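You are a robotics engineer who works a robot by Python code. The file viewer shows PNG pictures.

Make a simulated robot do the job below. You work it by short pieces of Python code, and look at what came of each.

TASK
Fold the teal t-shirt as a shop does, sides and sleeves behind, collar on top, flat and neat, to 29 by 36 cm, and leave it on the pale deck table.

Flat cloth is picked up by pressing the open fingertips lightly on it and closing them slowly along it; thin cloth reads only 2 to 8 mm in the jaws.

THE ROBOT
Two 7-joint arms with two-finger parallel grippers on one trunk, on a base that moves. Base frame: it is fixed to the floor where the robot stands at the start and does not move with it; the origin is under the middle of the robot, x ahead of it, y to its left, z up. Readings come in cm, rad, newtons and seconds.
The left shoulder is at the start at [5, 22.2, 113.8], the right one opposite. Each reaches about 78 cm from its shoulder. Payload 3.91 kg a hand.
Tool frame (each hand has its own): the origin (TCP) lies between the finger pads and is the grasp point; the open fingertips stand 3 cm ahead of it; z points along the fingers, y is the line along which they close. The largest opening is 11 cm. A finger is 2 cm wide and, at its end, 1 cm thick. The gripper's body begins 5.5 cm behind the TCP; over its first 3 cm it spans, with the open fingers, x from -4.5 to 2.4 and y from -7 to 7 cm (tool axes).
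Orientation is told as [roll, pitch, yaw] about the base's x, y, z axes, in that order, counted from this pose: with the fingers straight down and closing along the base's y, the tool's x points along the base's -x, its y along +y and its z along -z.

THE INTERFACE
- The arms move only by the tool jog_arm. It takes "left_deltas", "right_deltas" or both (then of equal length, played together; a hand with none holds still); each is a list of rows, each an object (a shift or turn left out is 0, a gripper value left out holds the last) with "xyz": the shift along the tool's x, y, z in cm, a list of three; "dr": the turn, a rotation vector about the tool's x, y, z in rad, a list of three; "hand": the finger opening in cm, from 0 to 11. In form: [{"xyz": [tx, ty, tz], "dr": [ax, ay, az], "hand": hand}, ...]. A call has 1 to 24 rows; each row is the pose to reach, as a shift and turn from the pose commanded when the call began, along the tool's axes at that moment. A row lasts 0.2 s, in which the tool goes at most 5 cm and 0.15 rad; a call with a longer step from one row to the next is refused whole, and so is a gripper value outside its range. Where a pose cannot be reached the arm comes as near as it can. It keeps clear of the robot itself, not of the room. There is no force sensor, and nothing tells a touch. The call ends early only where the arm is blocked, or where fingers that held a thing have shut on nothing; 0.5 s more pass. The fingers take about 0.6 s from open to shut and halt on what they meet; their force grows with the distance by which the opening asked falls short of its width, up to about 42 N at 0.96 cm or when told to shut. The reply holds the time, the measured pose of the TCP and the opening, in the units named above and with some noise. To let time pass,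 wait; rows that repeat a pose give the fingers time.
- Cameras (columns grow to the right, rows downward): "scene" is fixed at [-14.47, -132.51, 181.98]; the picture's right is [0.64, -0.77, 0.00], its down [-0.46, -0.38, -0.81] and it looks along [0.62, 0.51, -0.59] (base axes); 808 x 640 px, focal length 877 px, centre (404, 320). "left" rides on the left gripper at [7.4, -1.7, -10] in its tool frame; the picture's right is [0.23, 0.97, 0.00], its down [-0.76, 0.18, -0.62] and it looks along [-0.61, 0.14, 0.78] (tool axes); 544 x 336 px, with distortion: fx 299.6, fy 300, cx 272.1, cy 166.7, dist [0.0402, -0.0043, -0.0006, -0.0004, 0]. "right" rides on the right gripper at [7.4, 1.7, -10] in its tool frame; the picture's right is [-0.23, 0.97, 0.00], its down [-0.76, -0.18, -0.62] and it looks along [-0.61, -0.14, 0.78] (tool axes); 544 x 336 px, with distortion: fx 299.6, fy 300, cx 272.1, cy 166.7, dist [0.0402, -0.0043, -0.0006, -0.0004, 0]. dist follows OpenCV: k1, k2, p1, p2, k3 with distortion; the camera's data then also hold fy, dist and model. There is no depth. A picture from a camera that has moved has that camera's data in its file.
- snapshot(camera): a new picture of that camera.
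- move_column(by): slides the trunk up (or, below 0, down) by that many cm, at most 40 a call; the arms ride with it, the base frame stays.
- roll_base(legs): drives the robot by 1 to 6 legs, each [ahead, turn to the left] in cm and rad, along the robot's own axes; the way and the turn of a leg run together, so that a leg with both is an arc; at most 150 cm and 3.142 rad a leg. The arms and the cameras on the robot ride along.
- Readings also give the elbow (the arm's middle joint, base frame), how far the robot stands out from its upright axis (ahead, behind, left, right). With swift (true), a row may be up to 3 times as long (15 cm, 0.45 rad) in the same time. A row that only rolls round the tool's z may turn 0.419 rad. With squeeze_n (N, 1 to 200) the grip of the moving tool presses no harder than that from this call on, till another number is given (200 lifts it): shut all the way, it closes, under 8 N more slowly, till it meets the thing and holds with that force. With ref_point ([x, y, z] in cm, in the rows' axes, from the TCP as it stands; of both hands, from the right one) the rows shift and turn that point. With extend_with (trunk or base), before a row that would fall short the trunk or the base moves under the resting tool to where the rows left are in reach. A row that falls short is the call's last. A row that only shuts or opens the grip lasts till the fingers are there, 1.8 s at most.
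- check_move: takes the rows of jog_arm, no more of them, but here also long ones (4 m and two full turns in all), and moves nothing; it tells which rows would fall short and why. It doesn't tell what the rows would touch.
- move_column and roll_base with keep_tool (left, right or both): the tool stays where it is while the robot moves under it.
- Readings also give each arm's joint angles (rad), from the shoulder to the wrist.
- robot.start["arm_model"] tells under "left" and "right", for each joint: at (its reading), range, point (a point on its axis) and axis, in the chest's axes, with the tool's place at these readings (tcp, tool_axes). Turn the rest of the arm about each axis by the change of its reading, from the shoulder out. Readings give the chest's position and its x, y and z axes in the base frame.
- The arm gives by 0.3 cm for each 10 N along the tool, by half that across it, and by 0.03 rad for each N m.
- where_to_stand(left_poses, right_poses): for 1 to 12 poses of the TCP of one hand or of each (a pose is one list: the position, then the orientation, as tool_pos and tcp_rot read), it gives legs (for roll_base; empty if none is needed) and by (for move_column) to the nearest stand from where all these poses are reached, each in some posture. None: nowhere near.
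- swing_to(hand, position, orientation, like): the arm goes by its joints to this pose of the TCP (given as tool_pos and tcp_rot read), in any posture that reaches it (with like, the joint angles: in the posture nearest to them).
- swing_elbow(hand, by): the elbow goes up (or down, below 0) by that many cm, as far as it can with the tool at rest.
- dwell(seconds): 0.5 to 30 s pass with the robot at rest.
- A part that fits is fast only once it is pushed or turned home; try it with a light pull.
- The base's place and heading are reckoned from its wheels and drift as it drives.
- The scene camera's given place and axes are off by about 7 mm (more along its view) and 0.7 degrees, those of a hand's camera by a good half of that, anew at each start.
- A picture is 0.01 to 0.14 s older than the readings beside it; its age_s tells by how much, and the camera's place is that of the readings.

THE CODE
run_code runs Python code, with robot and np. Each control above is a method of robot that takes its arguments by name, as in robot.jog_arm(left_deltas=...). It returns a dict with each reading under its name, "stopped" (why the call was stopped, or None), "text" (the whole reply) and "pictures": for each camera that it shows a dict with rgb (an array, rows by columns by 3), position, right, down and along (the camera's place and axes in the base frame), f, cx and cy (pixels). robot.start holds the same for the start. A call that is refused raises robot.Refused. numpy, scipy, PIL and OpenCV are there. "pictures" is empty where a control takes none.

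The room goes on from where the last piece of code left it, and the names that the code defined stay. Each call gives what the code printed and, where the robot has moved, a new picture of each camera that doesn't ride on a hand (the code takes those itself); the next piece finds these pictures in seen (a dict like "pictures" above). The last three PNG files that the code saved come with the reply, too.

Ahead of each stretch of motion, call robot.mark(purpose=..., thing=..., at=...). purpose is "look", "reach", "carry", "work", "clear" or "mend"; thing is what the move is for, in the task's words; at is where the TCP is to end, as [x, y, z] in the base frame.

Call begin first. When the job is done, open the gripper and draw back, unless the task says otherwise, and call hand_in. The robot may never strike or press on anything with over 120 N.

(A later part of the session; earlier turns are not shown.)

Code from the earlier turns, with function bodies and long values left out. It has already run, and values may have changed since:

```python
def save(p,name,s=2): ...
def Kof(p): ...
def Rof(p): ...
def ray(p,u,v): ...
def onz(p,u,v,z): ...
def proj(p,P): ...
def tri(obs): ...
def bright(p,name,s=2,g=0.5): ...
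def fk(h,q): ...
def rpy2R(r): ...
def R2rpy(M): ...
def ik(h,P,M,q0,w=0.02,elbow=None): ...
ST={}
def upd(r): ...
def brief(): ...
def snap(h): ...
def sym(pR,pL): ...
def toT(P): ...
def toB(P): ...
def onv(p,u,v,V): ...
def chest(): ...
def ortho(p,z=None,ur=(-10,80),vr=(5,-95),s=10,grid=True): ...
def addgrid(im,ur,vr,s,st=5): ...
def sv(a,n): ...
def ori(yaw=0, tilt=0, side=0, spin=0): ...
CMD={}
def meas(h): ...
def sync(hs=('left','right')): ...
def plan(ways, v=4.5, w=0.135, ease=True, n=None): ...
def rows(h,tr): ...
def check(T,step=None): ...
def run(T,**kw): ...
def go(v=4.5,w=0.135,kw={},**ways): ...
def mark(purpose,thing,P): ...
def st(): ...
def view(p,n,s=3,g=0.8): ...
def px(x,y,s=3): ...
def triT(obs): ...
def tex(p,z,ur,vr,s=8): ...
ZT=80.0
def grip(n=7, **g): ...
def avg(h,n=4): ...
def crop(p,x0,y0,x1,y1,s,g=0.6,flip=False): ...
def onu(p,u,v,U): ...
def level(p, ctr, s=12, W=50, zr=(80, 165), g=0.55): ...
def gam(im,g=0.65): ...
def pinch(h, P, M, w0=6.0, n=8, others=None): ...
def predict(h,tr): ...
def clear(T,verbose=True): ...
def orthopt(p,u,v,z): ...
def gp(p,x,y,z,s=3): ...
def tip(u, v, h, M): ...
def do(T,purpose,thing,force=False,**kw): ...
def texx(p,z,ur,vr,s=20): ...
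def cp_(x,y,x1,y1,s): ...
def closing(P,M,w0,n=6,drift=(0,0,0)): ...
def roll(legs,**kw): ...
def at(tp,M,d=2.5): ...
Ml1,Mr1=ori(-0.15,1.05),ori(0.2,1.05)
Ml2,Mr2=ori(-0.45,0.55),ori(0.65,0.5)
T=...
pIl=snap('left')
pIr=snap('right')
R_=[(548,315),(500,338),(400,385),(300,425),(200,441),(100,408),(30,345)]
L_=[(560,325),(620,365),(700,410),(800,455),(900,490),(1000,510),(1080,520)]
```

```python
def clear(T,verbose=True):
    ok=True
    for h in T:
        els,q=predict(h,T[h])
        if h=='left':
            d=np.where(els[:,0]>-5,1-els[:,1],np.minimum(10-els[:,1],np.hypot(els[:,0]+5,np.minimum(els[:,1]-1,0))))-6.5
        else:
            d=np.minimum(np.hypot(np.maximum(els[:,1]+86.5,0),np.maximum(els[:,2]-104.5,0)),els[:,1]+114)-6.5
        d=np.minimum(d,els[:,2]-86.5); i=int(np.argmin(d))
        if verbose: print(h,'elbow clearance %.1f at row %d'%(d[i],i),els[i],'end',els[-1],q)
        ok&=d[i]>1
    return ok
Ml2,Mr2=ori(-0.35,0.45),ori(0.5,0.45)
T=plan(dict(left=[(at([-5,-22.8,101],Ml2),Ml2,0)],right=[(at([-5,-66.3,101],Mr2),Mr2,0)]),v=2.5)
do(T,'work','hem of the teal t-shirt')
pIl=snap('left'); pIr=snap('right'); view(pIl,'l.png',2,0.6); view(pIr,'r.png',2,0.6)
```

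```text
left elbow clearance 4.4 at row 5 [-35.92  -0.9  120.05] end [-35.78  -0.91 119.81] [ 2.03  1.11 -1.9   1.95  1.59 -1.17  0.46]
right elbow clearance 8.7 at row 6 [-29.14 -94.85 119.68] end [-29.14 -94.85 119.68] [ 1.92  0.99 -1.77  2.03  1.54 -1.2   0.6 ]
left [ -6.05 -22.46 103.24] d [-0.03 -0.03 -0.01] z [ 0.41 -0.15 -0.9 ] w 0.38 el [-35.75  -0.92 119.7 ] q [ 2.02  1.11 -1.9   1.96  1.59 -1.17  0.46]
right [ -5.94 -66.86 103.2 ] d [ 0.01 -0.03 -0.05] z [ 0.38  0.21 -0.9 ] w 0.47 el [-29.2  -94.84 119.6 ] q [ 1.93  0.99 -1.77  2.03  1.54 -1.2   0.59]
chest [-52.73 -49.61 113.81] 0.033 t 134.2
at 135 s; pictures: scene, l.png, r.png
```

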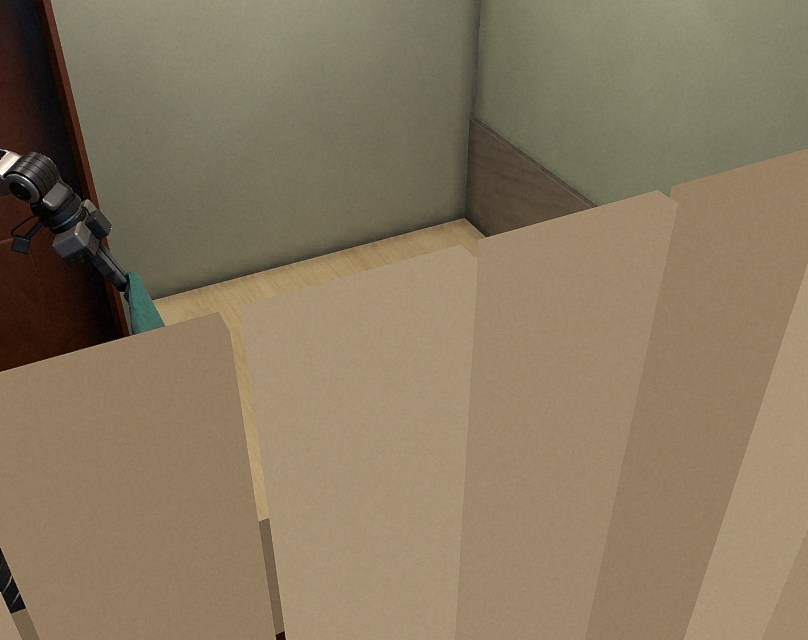

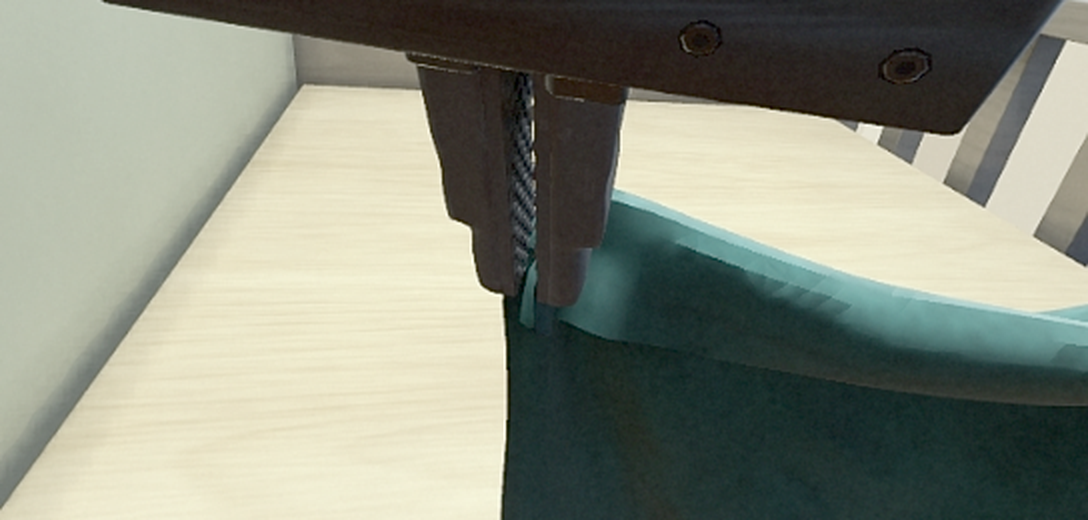

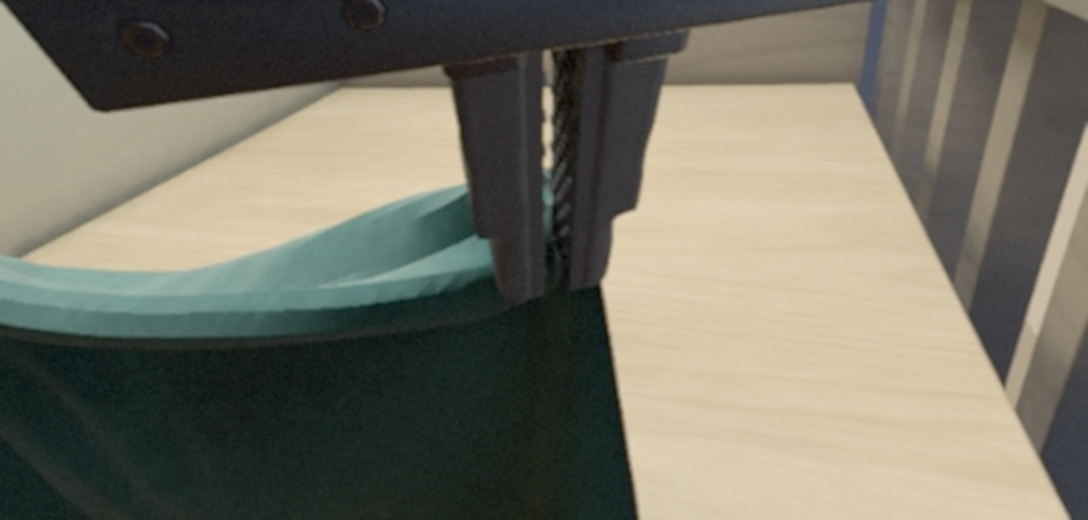

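```python
Ml2,Mr2=ori(-0.3,0.55),ori(0.4,0.55); Ml3,Mr3=ori(-0.15,0.8),ori(0.25,0.8)
T=plan(dict(left=[(at([3,-23,91],Ml2),Ml2,0),(at([19.5,-23.2,87],Ml3),Ml3,0)],right=[(at([3,-67.2,91],Mr2),Mr2,0),(at([19.5,-67.6,87],Mr3),Mr3,0)]),v=2.6)
if do(T,'work','teal t-shirt'):
    view(snap('left'),'l0.png',2,0.6)
    mark('work','teal t-shirt',[52,-66.5,88.7]); roll([[34,0]])
    view(snap('left'),'l.png',2,0.6); view(snap('right'),'r.png',2,0.6)
```

```text
left elbow clearance 4.5 at row 0 [-35.48  -0.99 119.42] end [-22.22 -13.46 110.8 ] [ 1.48  0.51 -1.88  0.9   1.42 -0.48  0.41]
right elbow clearance -0.0 at row 12 [-20.01 -83.98 110.49] end [-20.01 -83.98 110.49] [ 1.46  0.53 -1.82  1.04  1.22 -0.53  0.58]
NOT RUN
at 136 s; pictures: scene
```

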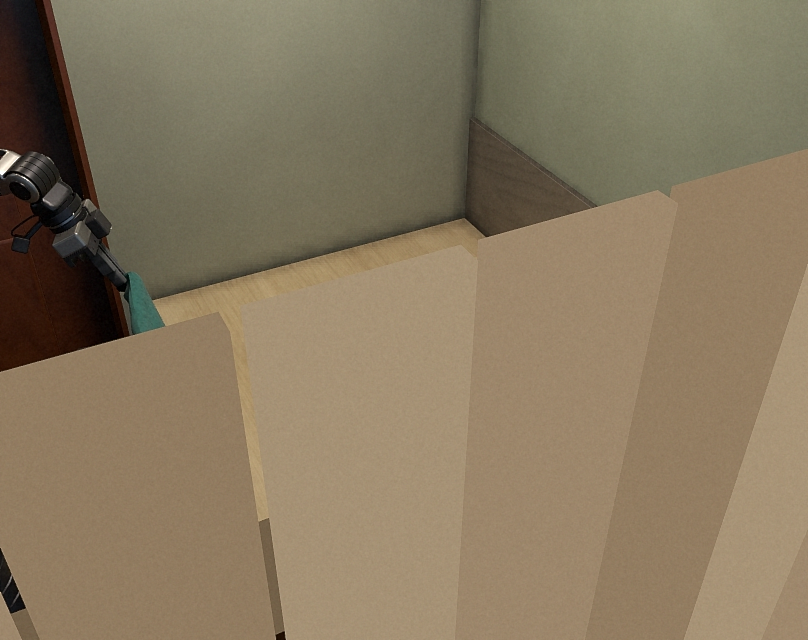

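```python
Ml2,Mr2=ori(-0.3,0.45),ori(0.3,0.45); Ml3,Mr3=ori(-0.1,0.68),ori(0.05,0.65)
T=plan(dict(left=[(at([3,-23,93],Ml2),Ml2,0),(at([19.5,-23.2,89],Ml3),Ml3,0)],right=[(at([3,-67.2,93],Mr2),Mr2,0),(at([19.5,-67.6,89],Mr3),Mr3,0)]),v=2.6)
if do(T,'work','teal t-shirt'):
    view(snap('left'),'l0.png',2,0.6)
    mark('work','teal t-shirt',[52,-66.5,91]); roll([[34,0]])
    view(snap('left'),'l.png',2,0.6); view(snap('right'),'r.png',2,0.6)
```

```text
left elbow clearance 4.6 at row 0 [-35.27  -1.13 119.57] end [-21.27 -15.17 112.26] [ 1.54  0.45 -1.86  0.81  1.55 -0.67  0.33]
right elbow clearance 2.8 at row 10 [-19.82 -84.01 113.51] end [-18.65 -80.94 112.43] [ 1.54  0.42 -1.82  0.93  1.3  -0.79  0.7 ]
left [ 17.88 -23.04  90.98] d [-0.06  0.01  0.04] z [ 0.63 -0.07 -0.78] w 0.38 el [-21.37 -15.01 112.3 ] q [ 1.54  0.45 -1.86  0.81  1.56 -0.67  0.32]
right [ 17.98 -67.62  90.96] d [-0.    0.05 -0.03] z [ 0.6   0.03 -0.8 ] w 0.47 el [-18.62 -80.97 112.2 ] q [ 1.53  0.42 -1.81  0.93  1.3  -0.8   0.68]
chest [-52.73 -49.6  113.73] 0.033 t 139.2
left [ 52.18 -21.97  90.88] d [0. 0. 0.] z [ 0.63 -0.06 -0.78] w 0.38 el [ 12.94 -14.01 112.3 ] q [ 1.54  0.45 -1.87  0.81  1.55 -0.67  0.34]
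right [ 52.17 -66.55  90.87] d [0. 0. 0.] z [ 0.6   0.03 -0.8 ] w 0.47 el [ 15.38 -79.79 112.2 ] q [ 1.53  0.41 -1.81  0.93  1.3  -0.8   0.68]
chest [-18.48 -48.45 113.73] 0.031 t 141.7
at 142 s; pictures: scene, l0.png, l.png, r.png
```

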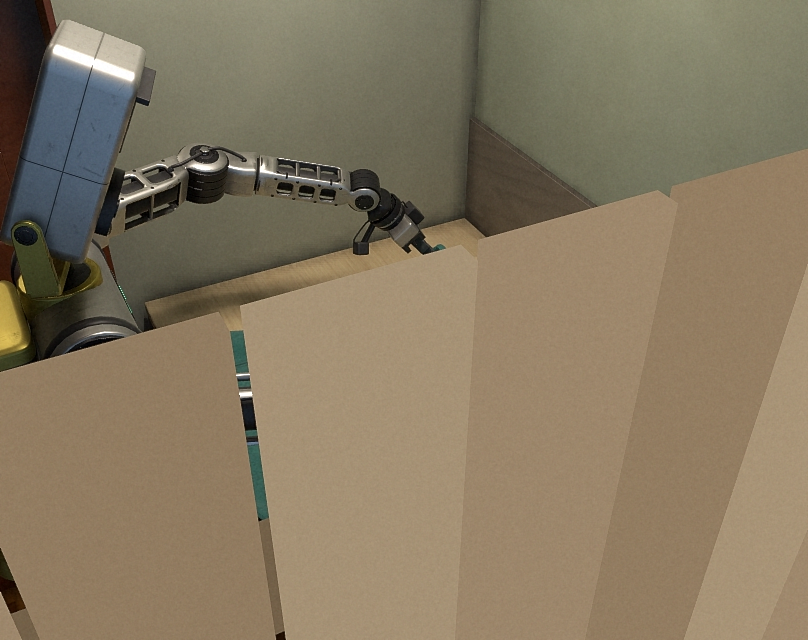

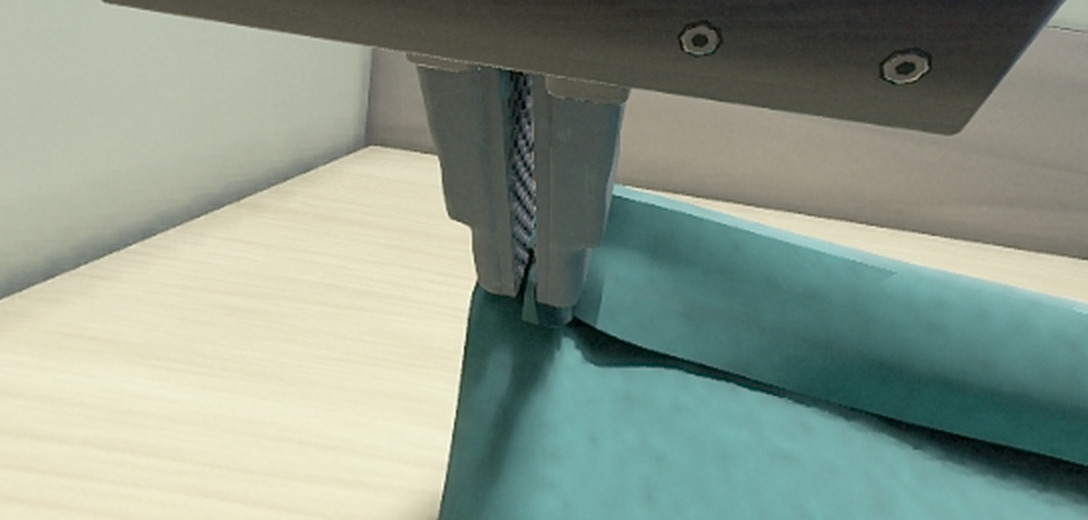

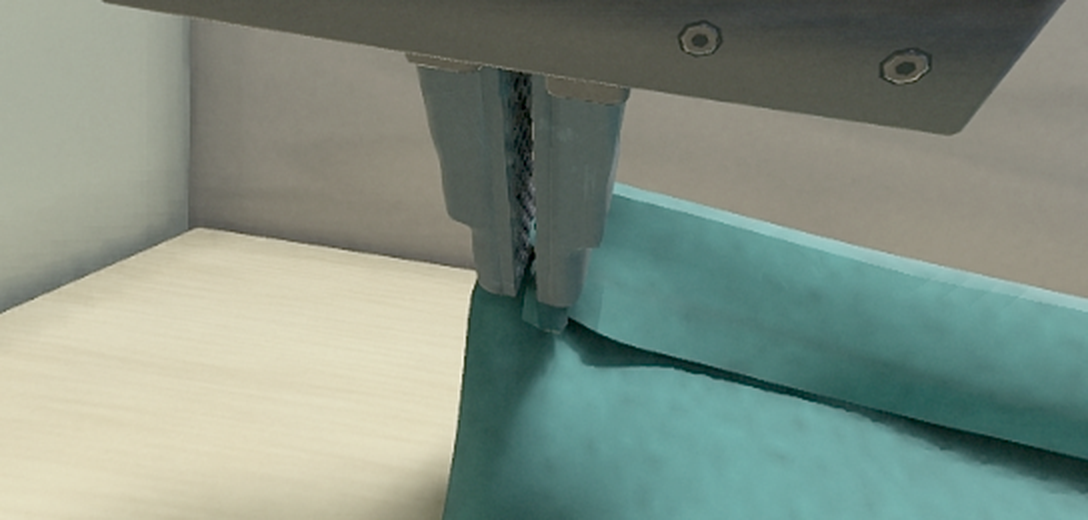

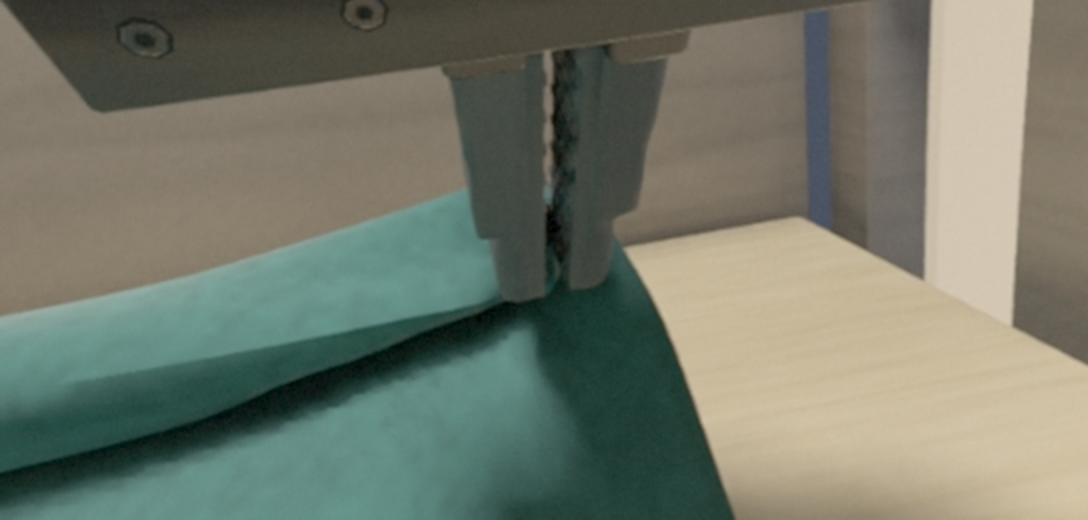

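```python
def both(seq,v=4.5,w=0.135):
    return plan(dict(left=[a for a,b in seq],right=[b for a,b in seq]),v,w)
def W(tp,M,g,d=2.5): return (at(tp,M,d),M,g)
seq=[(W([54.5,-22.2,82.5],ori(-0.05,0.75),0),W([54.5,-66.5,82.5],ori(0.0,0.75),0)),
     (W([54.7,-22.4,82.6],ori(-0.05,0.77),2.5),W([54.7,-66.3,82.6],ori(0.0,0.77),2.5)),
     (W([58,-23.5,84],ori(-0.05,0.95),3),W([58,-65.2,84],ori(0.0,0.95),3)),
     (W([58.5,-24,92],ori(-0.05,0.9),5),W([58.5,-64.5,92],ori(0.0,0.9),5))]
T=both(seq,v=[2,0.08,1.5,3])
print(len(T['left']))
if do(T,'clear','hem of the teal t-shirt'):
    view(snap('left'),'l.png',2,0.6); view(snap('right'),'r.png',2,0.6)
```

```text
14
left elbow clearance 8.8 at row 0 [ 13.11 -14.33 111.59] end [ 14.18 -17.18 111.84] [ 1.53  0.33 -1.9   0.67  1.41 -0.47  0.51]
right elbow clearance 2.6 at row 7 [ 15.56 -78.28 108.38] end [ 16.34 -76.84 111.71] [ 1.52  0.31 -1.83  0.82  1.01 -0.64  0.96]
left [ 56.36 -23.88  93.66] d [-0.18  0.02  0.11] z [ 0.78 -0.04 -0.62] w 5.0 el [ 14.   -17.05 111.9 ] q [ 1.53  0.34 -1.9   0.68  1.4  -0.47  0.53]
right [ 56.35 -64.49  93.67] d [-0.19  0.01  0.12] z [ 0.78 -0.   -0.62] w 5.06 el [ 16.24 -76.86 111.9 ] q [ 1.52  0.31 -1.84  0.82  1.01 -0.64  0.96]
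chest [-18.62 -48.45 113.71] 0.031 t 145.6
at 146 s; pictures: scene, l.png, r.png
```

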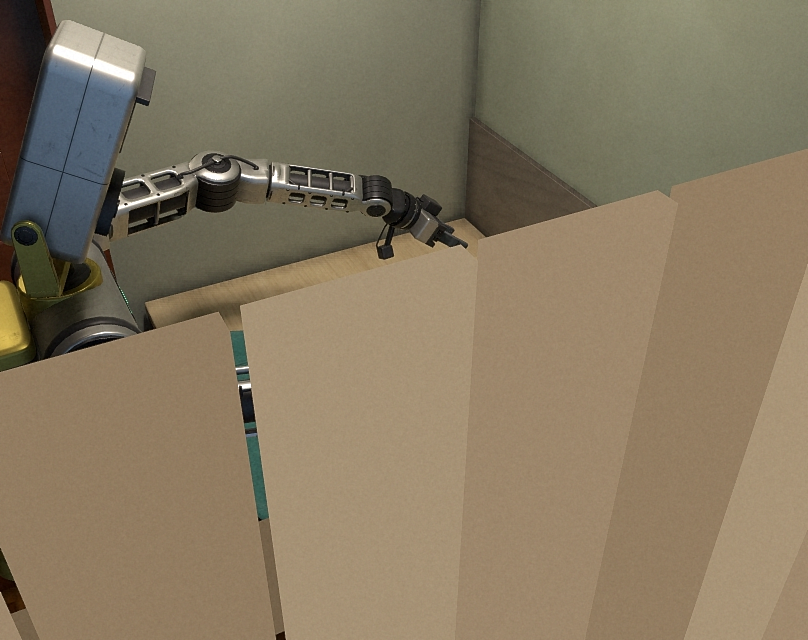

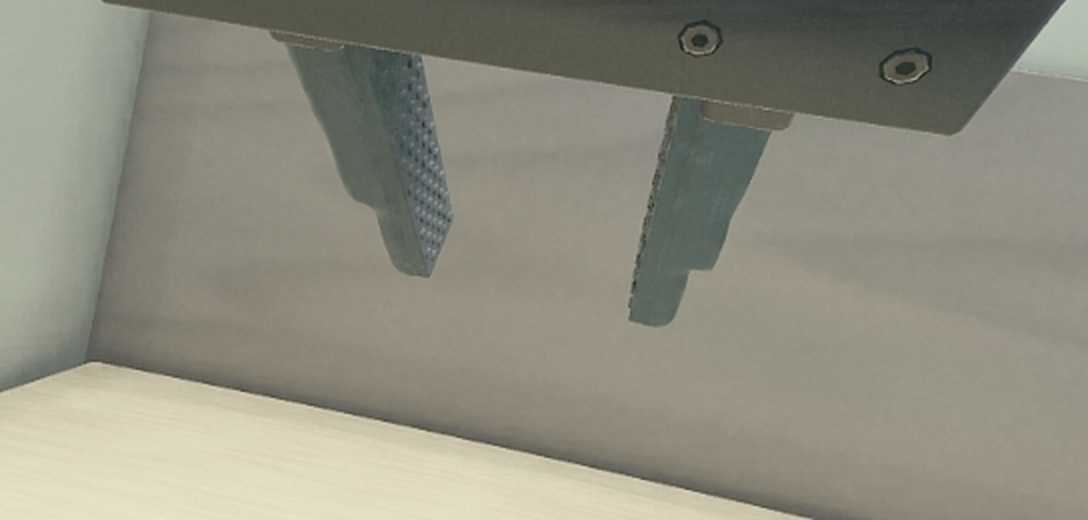

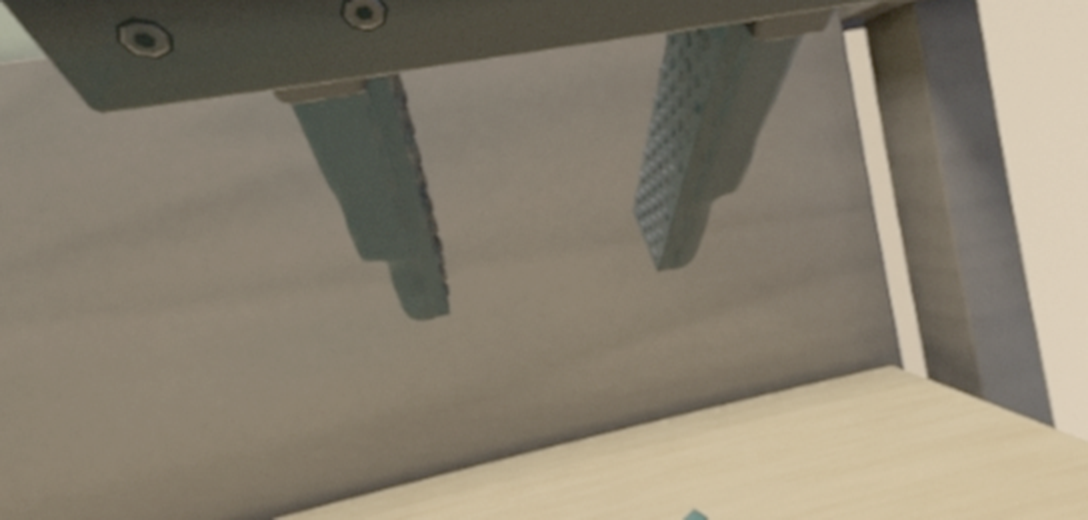

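```python
T=both([(([42,-29,104],ori(0,0.4),9),([42,-60,104],ori(0,0.4),9)),(([27,-33,112],ori(0.0,0.0),11),([27,-57,112],ori(0,0.0),11))])
if do(T,'clear','teal t-shirt'):
    pJl=avg('left',3); pJr=avg('right',3)
    sv(gam(np.concatenate([ortho(p,ZT+0.6,(22,72),(0,-88),14) for p in(pJl,pJr)],0),0.75),'a.png')
```

```text
left elbow clearance 6.1 at row 9 [  7.94 -11.65 127.27] end [  7.94 -11.65 127.27] [ 2.13  0.54 -1.8   1.51  2.04 -1.67  0.9 ]
right elbow clearance 5.8 at row 0 [ 16.07 -77.62 112.95] end [ 12.58 -81.26 124.92] [ 1.99  0.47 -1.59  1.5   1.94 -1.76  1.1 ]
left [ 26.83 -32.98 111.97] d [-0.17  0.02 -0.03] z [ 0.    0.01 -1.  ] w 10.8 el [  7.83 -11.52 127.3 ] q [ 2.13  0.55 -1.8   1.52  2.03 -1.67  0.91]
right [ 26.84 -56.99 112.09] d [-0.16  0.01  0.09] z [ 0.  0. -1.] w 10.75 el [ 12.69 -81.35 124.7 ] q [ 1.98  0.47 -1.58  1.51  1.93 -1.77  1.11]
chest [-18.62 -48.45 113.73] 0.031 t 148.8
at 149 s; pictures: scene, a.png
```

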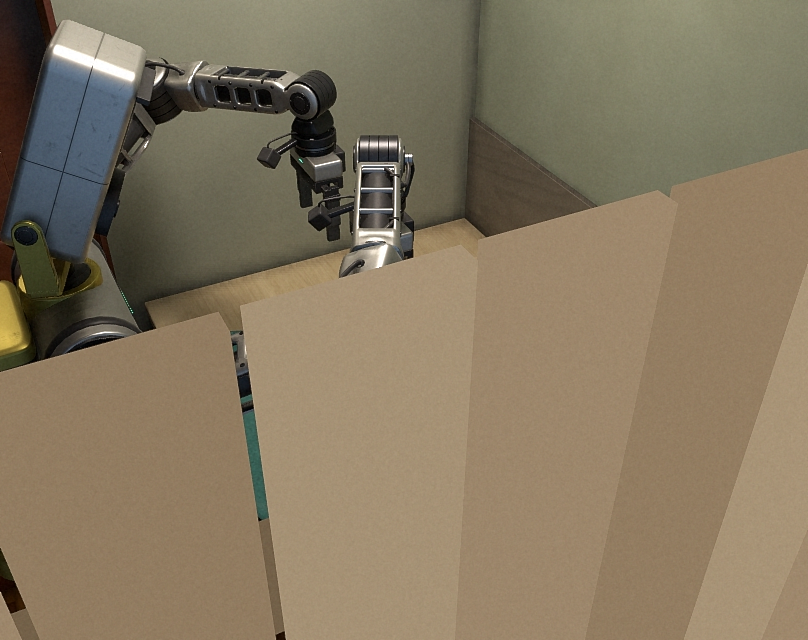

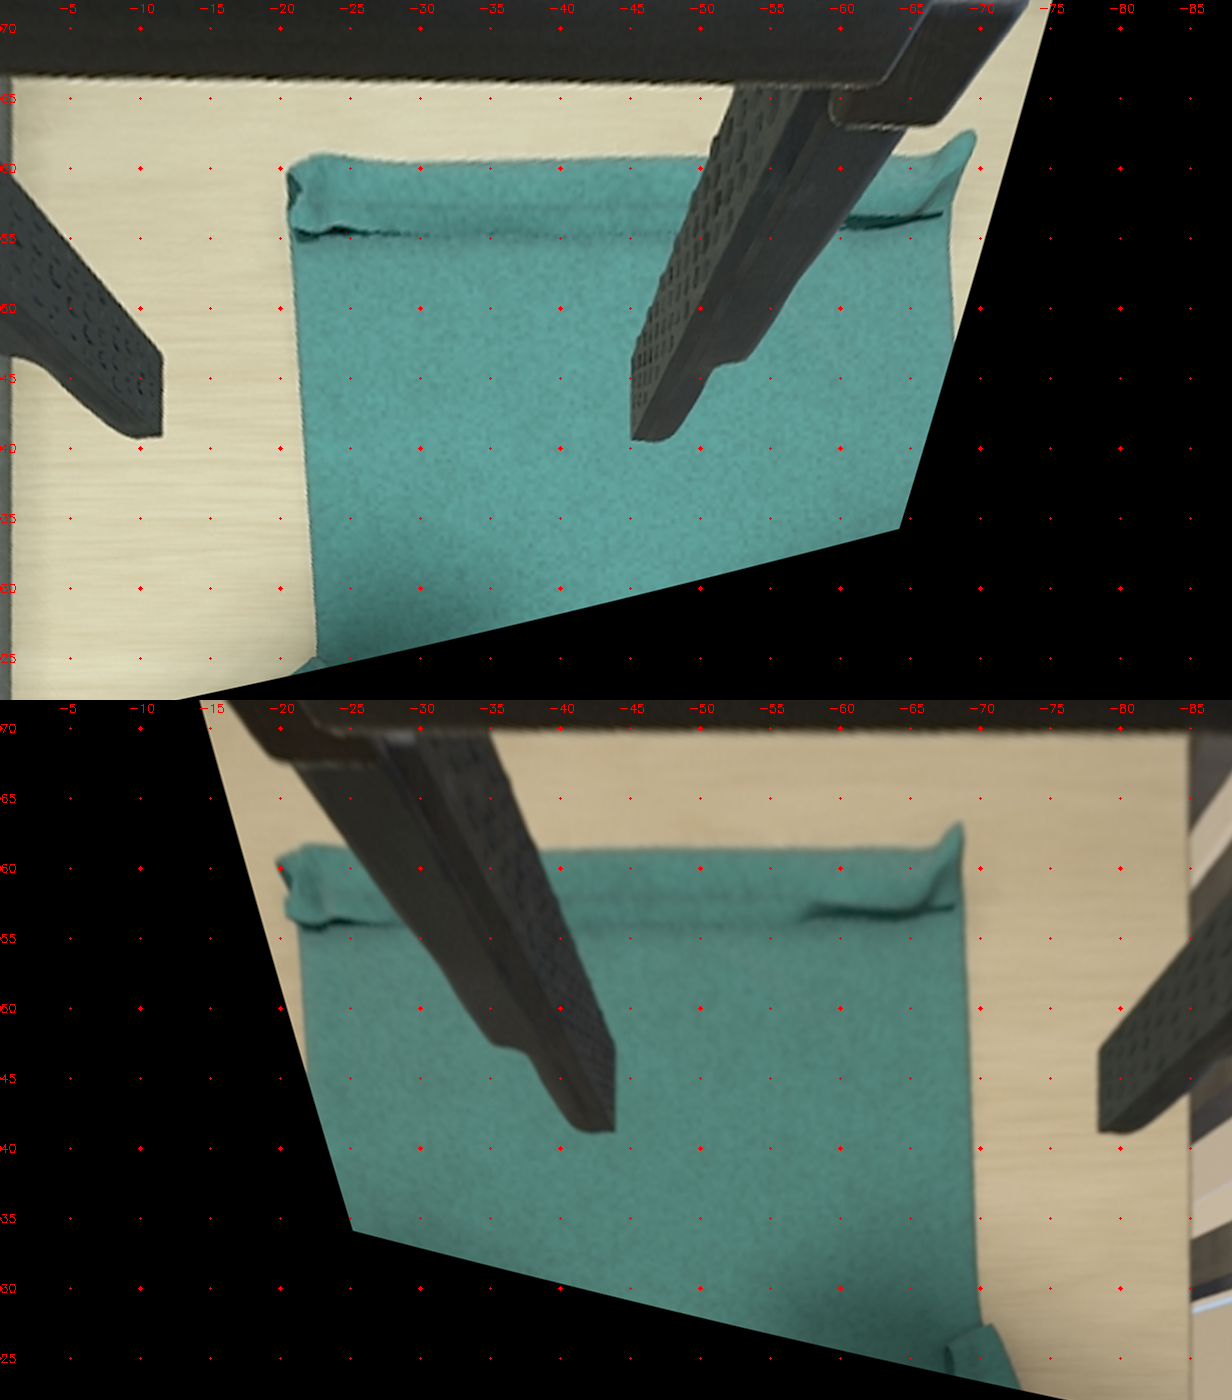

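```python
mark('reach','shoulders of the teal t-shirt',[8,-57,112]); roll([[-19,0]])
T=both([(([0,-27,110],ori(0.0,-0.08),11),([0,-64,110],ori(0,-0.08),11))],v=3)
if do(T,'reach','shoulders of the teal t-shirt'):
    pKl=avg('left',3); pKr=avg('right',3)
    sv(gam(np.concatenate([ortho(p,ZT+0.6,(-10,40),(3,-90),14) for p in(pKl,pKr)],0),0.75),'a.png')
```

```text
left [  7.59 -33.42 111.99] d [0. 0. 0.] z [ 0.  0. -1.] w 10.8 el [-11.33 -11.94 127.3 ] q [ 2.13  0.55 -1.8   1.52  2.03 -1.67  0.91]
right [  7.67 -57.49 112.1 ] d [0. 0. 0.] z [ 0.  0. -1.] w 10.75 el [ -6.57 -81.82 124.7 ] q [ 1.98  0.47 -1.58  1.51  1.93 -1.77  1.1 ]
chest [-37.84 -48.94 113.73] 0.029 t 150.7
left elbow clearance 6.2 at row 2 [-14.53  -7.35 126.22] end [-16.68  -4.9  125.28] [ 2.17  0.85 -1.82  1.86  2.07 -1.72  0.95]
right elbow clearance 11.9 at row 4 [-10.6  -89.51 122.95] end [-10.6  -89.51 122.95] [ 1.99  0.77 -1.56  1.89  2.03 -1.78  1.21]
left [ -0.04 -26.98 110.01] d [-0.04  0.02  0.01] z [-0.08  0.   -1.  ] w 10.8 el [-16.6   -4.79 125.  ] q [ 2.15  0.85 -1.79  1.86  2.06 -1.73  0.96]
right [  0.06 -63.98 110.02] d [0.06 0.02 0.02] z [-0.07  0.   -1.  ] w 10.75 el [-10.54 -89.47 122.6 ] q [ 1.97  0.77 -1.54  1.89  2.02 -1.79  1.21]
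chest [-37.88 -48.94 113.73] 0.029 t 152.8
at 153 s; pictures: scene, a.png
```

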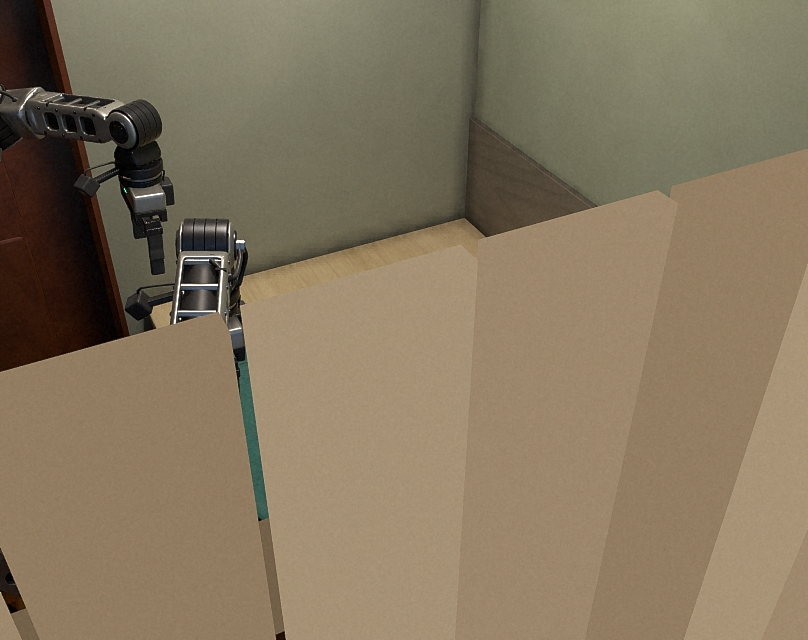

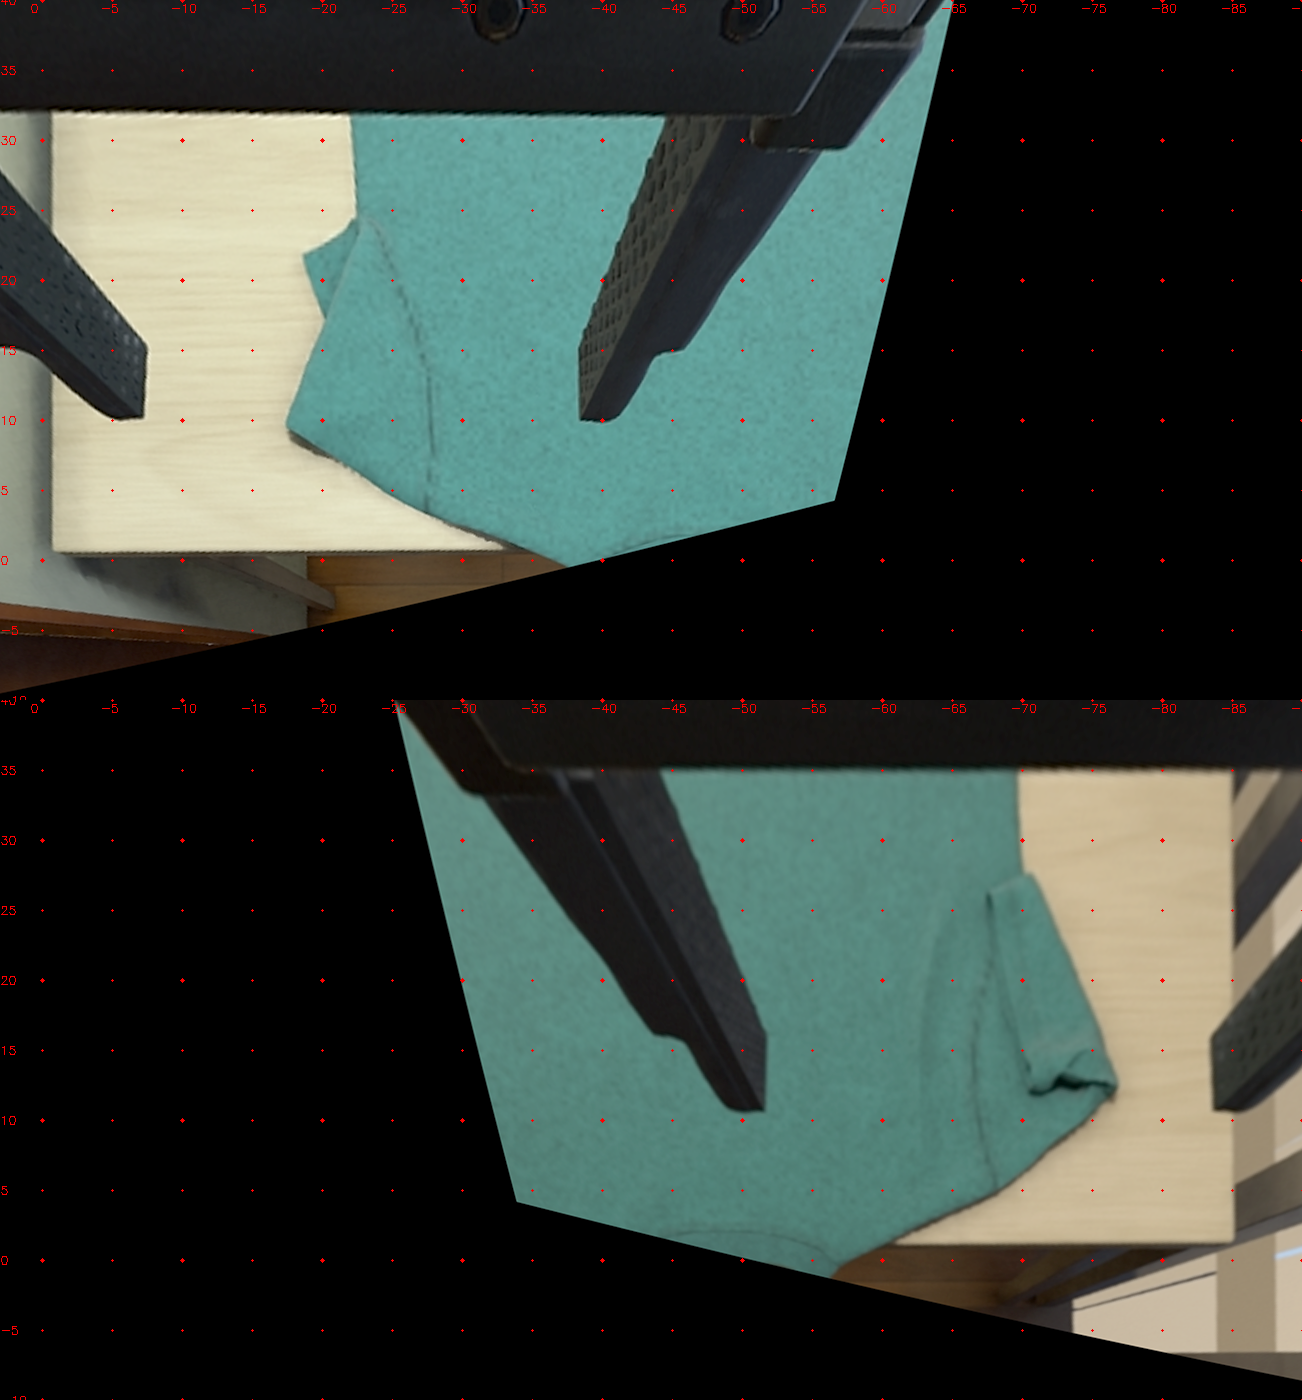

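```python
Ml,Mr=ori(-1.75),ori(1.85)
T=both([(([3,-26,100],ori(-1.0),8),([3.5,-67,100],ori(1.05),8)),(([5.5,-26,89],Ml,5),([6.2,-68,89],Mr,5))],v=3.5)
if do(T,'reach','shoulders of the teal t-shirt'):
    pLl=avg('left',2); pLr=avg('right',2)
    sv(gam(np.concatenate([ortho(pLl,ZT+0.5,(-8,22),(-18,-48),24),ortho(pLr,ZT+0.5,(-8,22),(-45,-75),24)],1),0.7),'a.png')
```

```text
left elbow clearance 3.6 at row 15 [-13.    -5.1  115.37] end [-13.    -5.1  115.37] [ 1.68  0.83 -1.9   1.8   1.59 -1.31 -0.83]
right elbow clearance 1.4 at row 15 [-10.3  -91.28 112.43] end [-10.3  -91.28 112.43] [ 1.52  0.85 -1.7   1.83  1.5  -1.42 -0.83]
left [  5.5  -26.    88.97] d [-0.    0.   -0.03] z [-0. -0. -1.] w 4.93 el [-12.9   -5.18 115.6 ] q [ 1.68  0.83 -1.91  1.8   1.59 -1.31 -0.83]
right [  6.27 -68.02  88.97] d [ 0.07 -0.02 -0.03] z [-0. -0. -1.] w 5.17 el [-10.29 -91.23 112.5 ] q [ 1.52  0.85 -1.7   1.83  1.5  -1.42 -0.83]
chest [-37.88 -48.95 113.79] 0.029 t 156.8
at 157 s; pictures: scene, a.png
```

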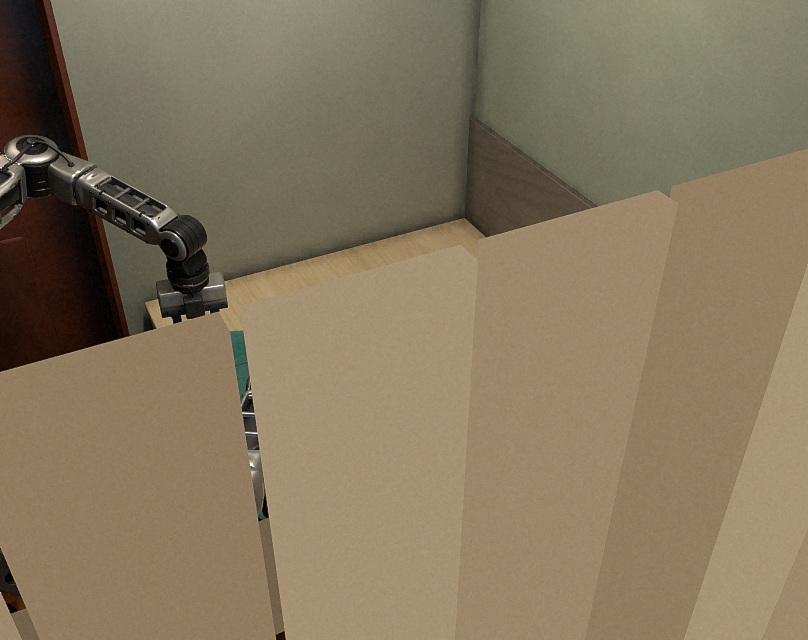

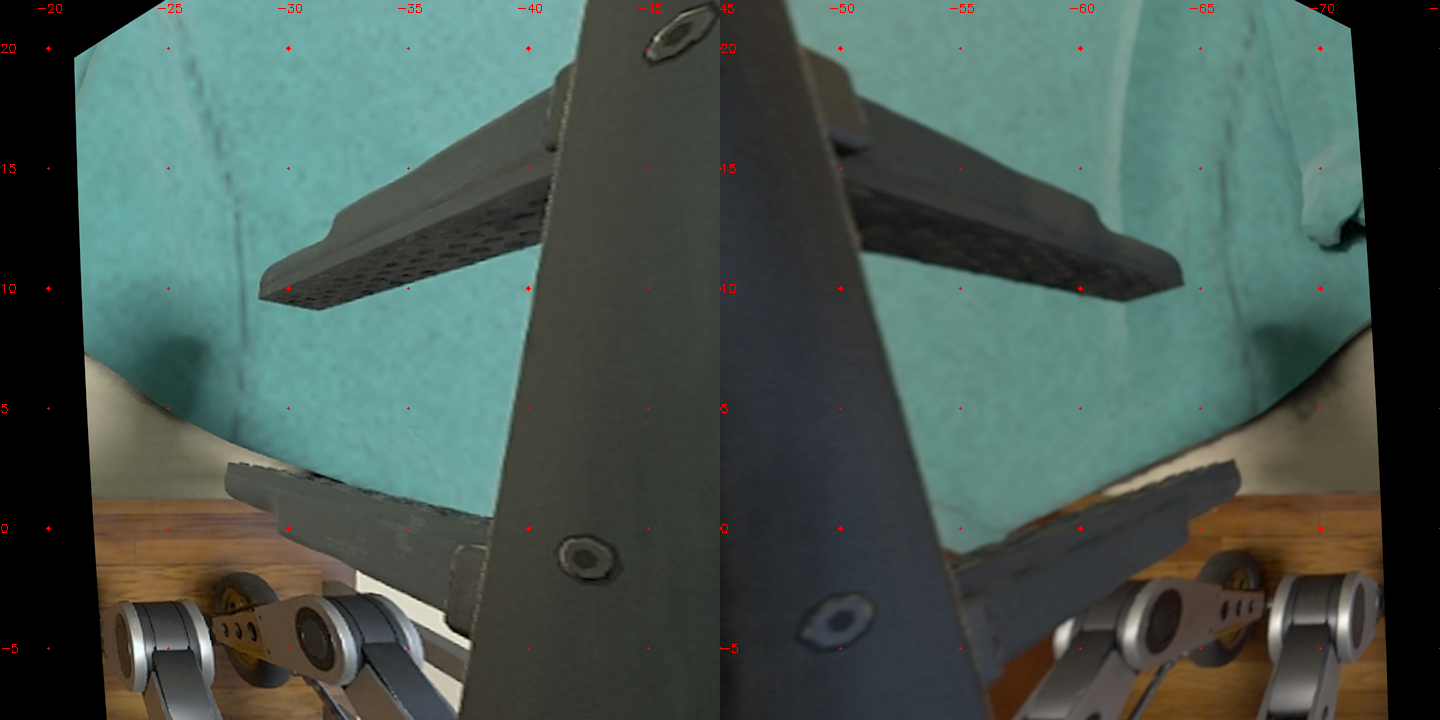

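```python
mark('reach','shoulders of the teal t-shirt',[6.2,-68,89])
r=upd(robot.move_column(by=9,keep_tool='both')); sync(); st()
Gl=np.array([5.6,-26.3,83.05]); Gr=np.array([6.2,-67.3,83.05])
T=both([((Gl+[0,0,1.5],Ml,4.6),(Gr+[0,0,1.5],Mr,4.6)),((Gl,Ml,4.6),(Gr,Mr,4.6))],v=[2.5,0.8])
T['left']+=closing(Gl,Ml,4.6,5); T['right']+=closing(Gr,Mr,4.6,5)
T2={h:T[h]+[(T[h][-1][0]+np.array([-7.5,-0.4,0.8])*(i+1)/6,T[h][-1][1],0.) for i in range(6)] for h in T}
print(check(T2)); clear(T2)
```

```text
left [  5.5  -25.98  88.96] d [0. 0. 0.] z [-0.  0. -1.] w 4.93 el [-11.78  -6.43 120.3 ] q [ 1.51  0.77 -1.97  1.69  1.47 -1.14 -0.83]
right [  6.28 -67.97  88.97] d [0. 0. 0.] z [-0. -0. -1.] w 5.17 el [ -9.66 -89.95 117.7 ] q [ 1.37  0.79 -1.79  1.72  1.37 -1.24 -0.84]
chest [-37.9  -48.95 122.46] 0.029 t 158.8
every row is in reach
left elbow clearance 3.6 at row 0 [-11.55  -6.74 119.79] end [-13.38  -5.16 117.99] [ 1.41  0.83 -2.06  1.9   1.23 -1.04 -0.59]
right elbow clearance 3.8 at row 12 [ -8.98 -88.15 114.78] end [-11.65 -91.44 115.28] [ 1.25  0.85 -1.88  1.93  1.15 -1.15 -0.62]
at 159 s; pictures: scene
```

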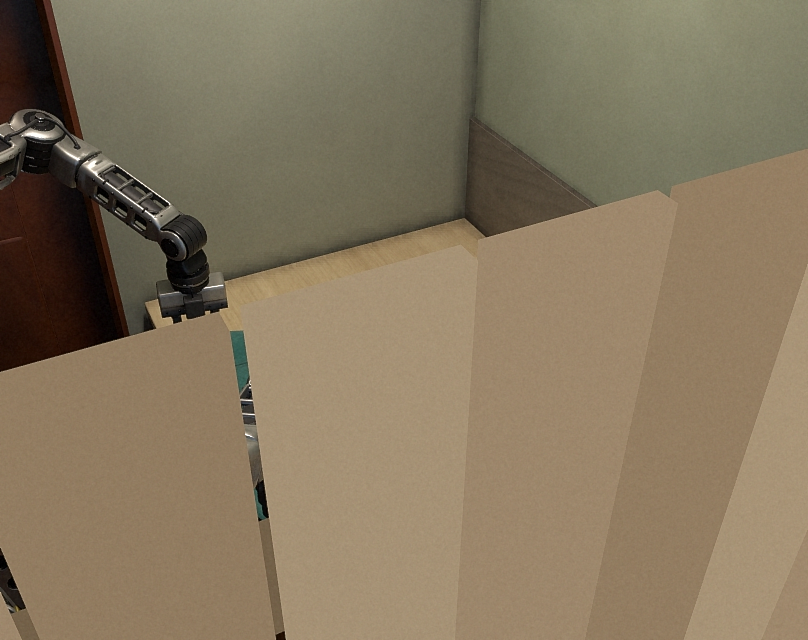

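```python
if do(T,'reach','shoulders of the teal t-shirt'):
    a=snap('left'); b=snap('right')
    def duo(a,b,n,s=2,g=0.55,c=(100,444)):
        sv(np.concatenate([crop(p,c[0],0,c[1],250,s,g,True) for p in(a,b)],1),n)
    duo(a,b,'a.png')
    T=both([((CMD['left'][0]+[-3.7,-0.1,0.3],Ml,0),(CMD['right'][0]+[-4.0,-0.3,0.3],Mr,0))],v=1.2)
    do(T,'work','teal t-shirt')
    duo(snap('left'),snap('right'),'b.png')
```

```text
left elbow clearance 3.6 at row 0 [-11.55  -6.74 119.79] end [-10.75  -8.19 117.28] [ 1.39  0.69 -2.01  1.57  1.41 -1.03 -0.83]
right elbow clearance 3.8 at row 12 [ -8.98 -88.15 114.78] end [ -8.98 -88.15 114.78] [ 1.26  0.71 -1.83  1.61  1.3  -1.13 -0.83]
left [  5.62 -26.45  83.23] d [0.06 0.06 0.18] z [ 0.  0. -1.] w 0.25 el [-10.72  -8.25 117.6 ] q [ 1.39  0.69 -2.01  1.57  1.4  -1.02 -0.82]
right [  6.2  -67.18  83.19] d [ 0.06 -0.09  0.14] z [ 0.  0. -1.] w 0.32 el [ -9.12 -88.27 114.8 ] q [ 1.25  0.71 -1.81  1.6   1.29 -1.13 -0.83]
chest [-37.94 -48.95 122.69] 0.029 t 171.8
left elbow clearance 3.9 at row 4 [-12.02  -6.66 117.92] end [-12.02  -6.66 117.92] [ 1.4   0.76 -2.04  1.73  1.32 -1.02 -0.71]
right elbow clearance 3.8 at row 0 [ -9.24 -88.34 114.77] end [-10.53 -90.03 115.03] [ 1.24  0.79 -1.84  1.78  1.21 -1.14 -0.72]
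left [  1.91 -26.62  83.36] d [ 0.05 -0.01  0.01] z [ 0.  0. -1.] w 0.25 el [-12.05  -6.55 117.8 ] q [ 1.4   0.76 -2.04  1.74  1.31 -1.02 -0.7 ]
right [  2.14 -67.38  83.36] d [0.   0.01 0.01] z [ 0.  0. -1.] w 0.32 el [-10.66 -90.18 114.9 ] q [ 1.24  0.79 -1.83  1.78  1.21 -1.14 -0.71]
chest [-37.88 -48.95 122.69] 0.029 t 173.3
at 174 s; pictures: scene, a.png, b.png
```

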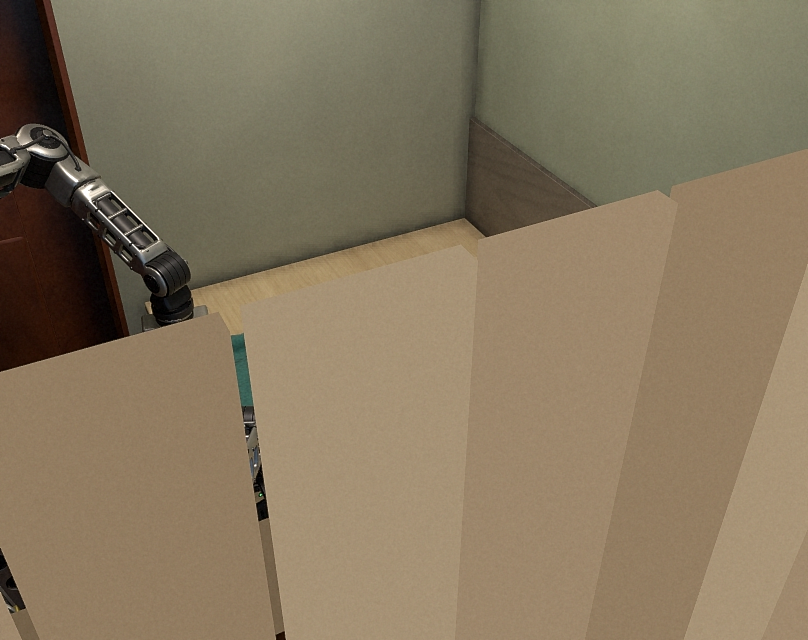

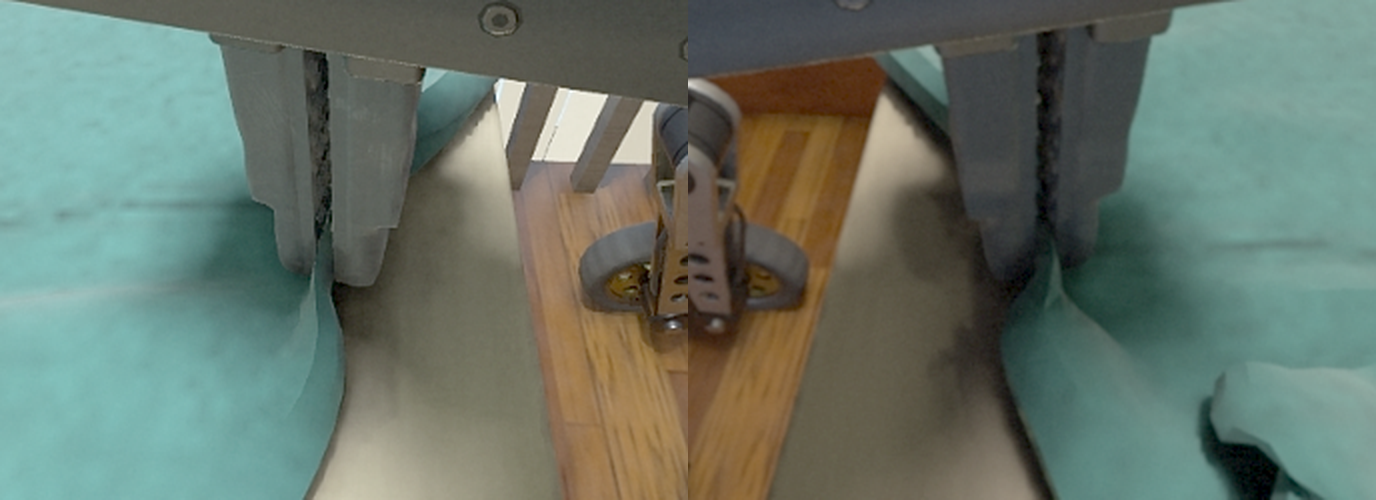

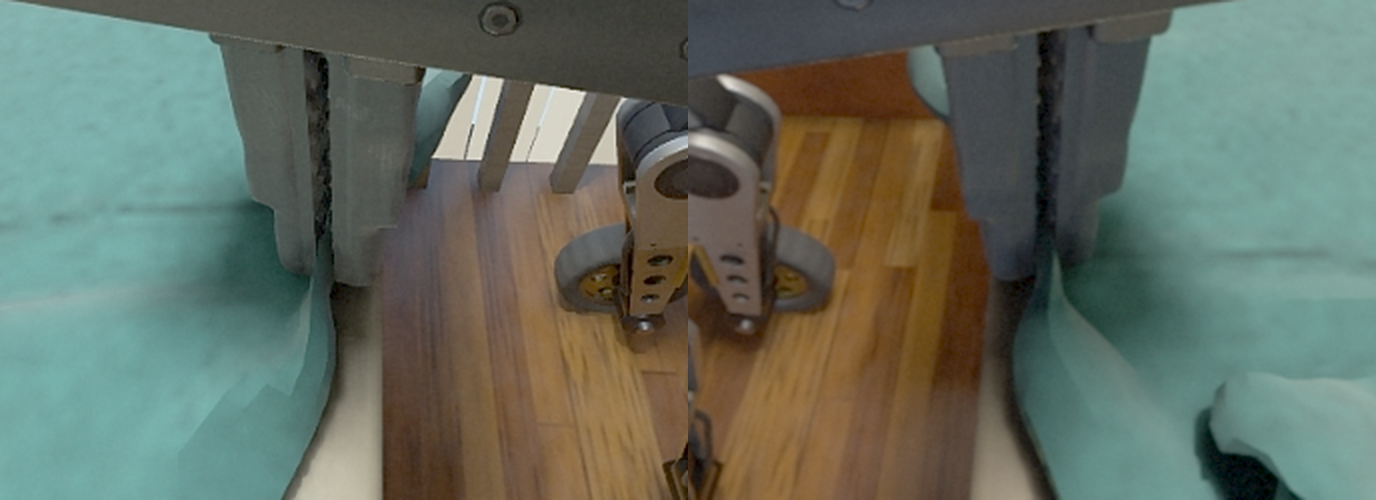

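```python
Pl,Pr=CMD['left'][0].copy(),CMD['right'][0].copy()
T=both([((Pl+[-0.6,0,0.8],Ml,2.0),(Pr+[-0.6,0,0.8],Mr,2.0)),((Pl+[-1,0,6],Ml,4),(Pr+[-1,0,6],Mr,4)),(([0,-26,101],ori(-1.3),9),([0,-68,101],ori(1.35),9))],v=[0.4,2.5,4])
if do(T,'clear','shoulders of the teal t-shirt'):
    pMl=avg('left',2); pMr=avg('right',2)
    sv(gam(np.concatenate([ortho(pMl,ZT+0.5,(-12,24),(-15,-50),22),ortho(pMr,ZT+0.5,(-12,24),(-43,-78),22)],1),0.7),'a.png')
```

```text
left elbow clearance 3.6 at row 4 [-13.12  -5.08 120.15] end [-16.06  -2.63 125.41] [ 1.75  0.96 -1.88  2.05  1.59 -1.38 -0.26]
right elbow clearance 3.9 at row 0 [-10.59 -90.13 114.93] end [-12.86 -93.76 122.13] [ 1.55  0.97 -1.64  2.11  1.51 -1.5  -0.17]
left [ -0.09 -26.   101.04] d [-0.09  0.    0.04] z [ 0.01 -0.   -1.  ] w 9.02 el [-16.21  -2.52 125.6 ] q [ 1.76  0.96 -1.89  2.06  1.58 -1.37 -0.26]
right [ -0.04 -68.01 101.01] d [-0.04 -0.01  0.01] z [ 0.01  0.   -1.  ] w 9.04 el [-12.93 -93.87 122.1 ] q [ 1.55  0.98 -1.64  2.12  1.5  -1.5  -0.17]
chest [-37.88 -48.95 122.72] 0.029 t 176.1
at 176 s; pictures: scene, a.png
```

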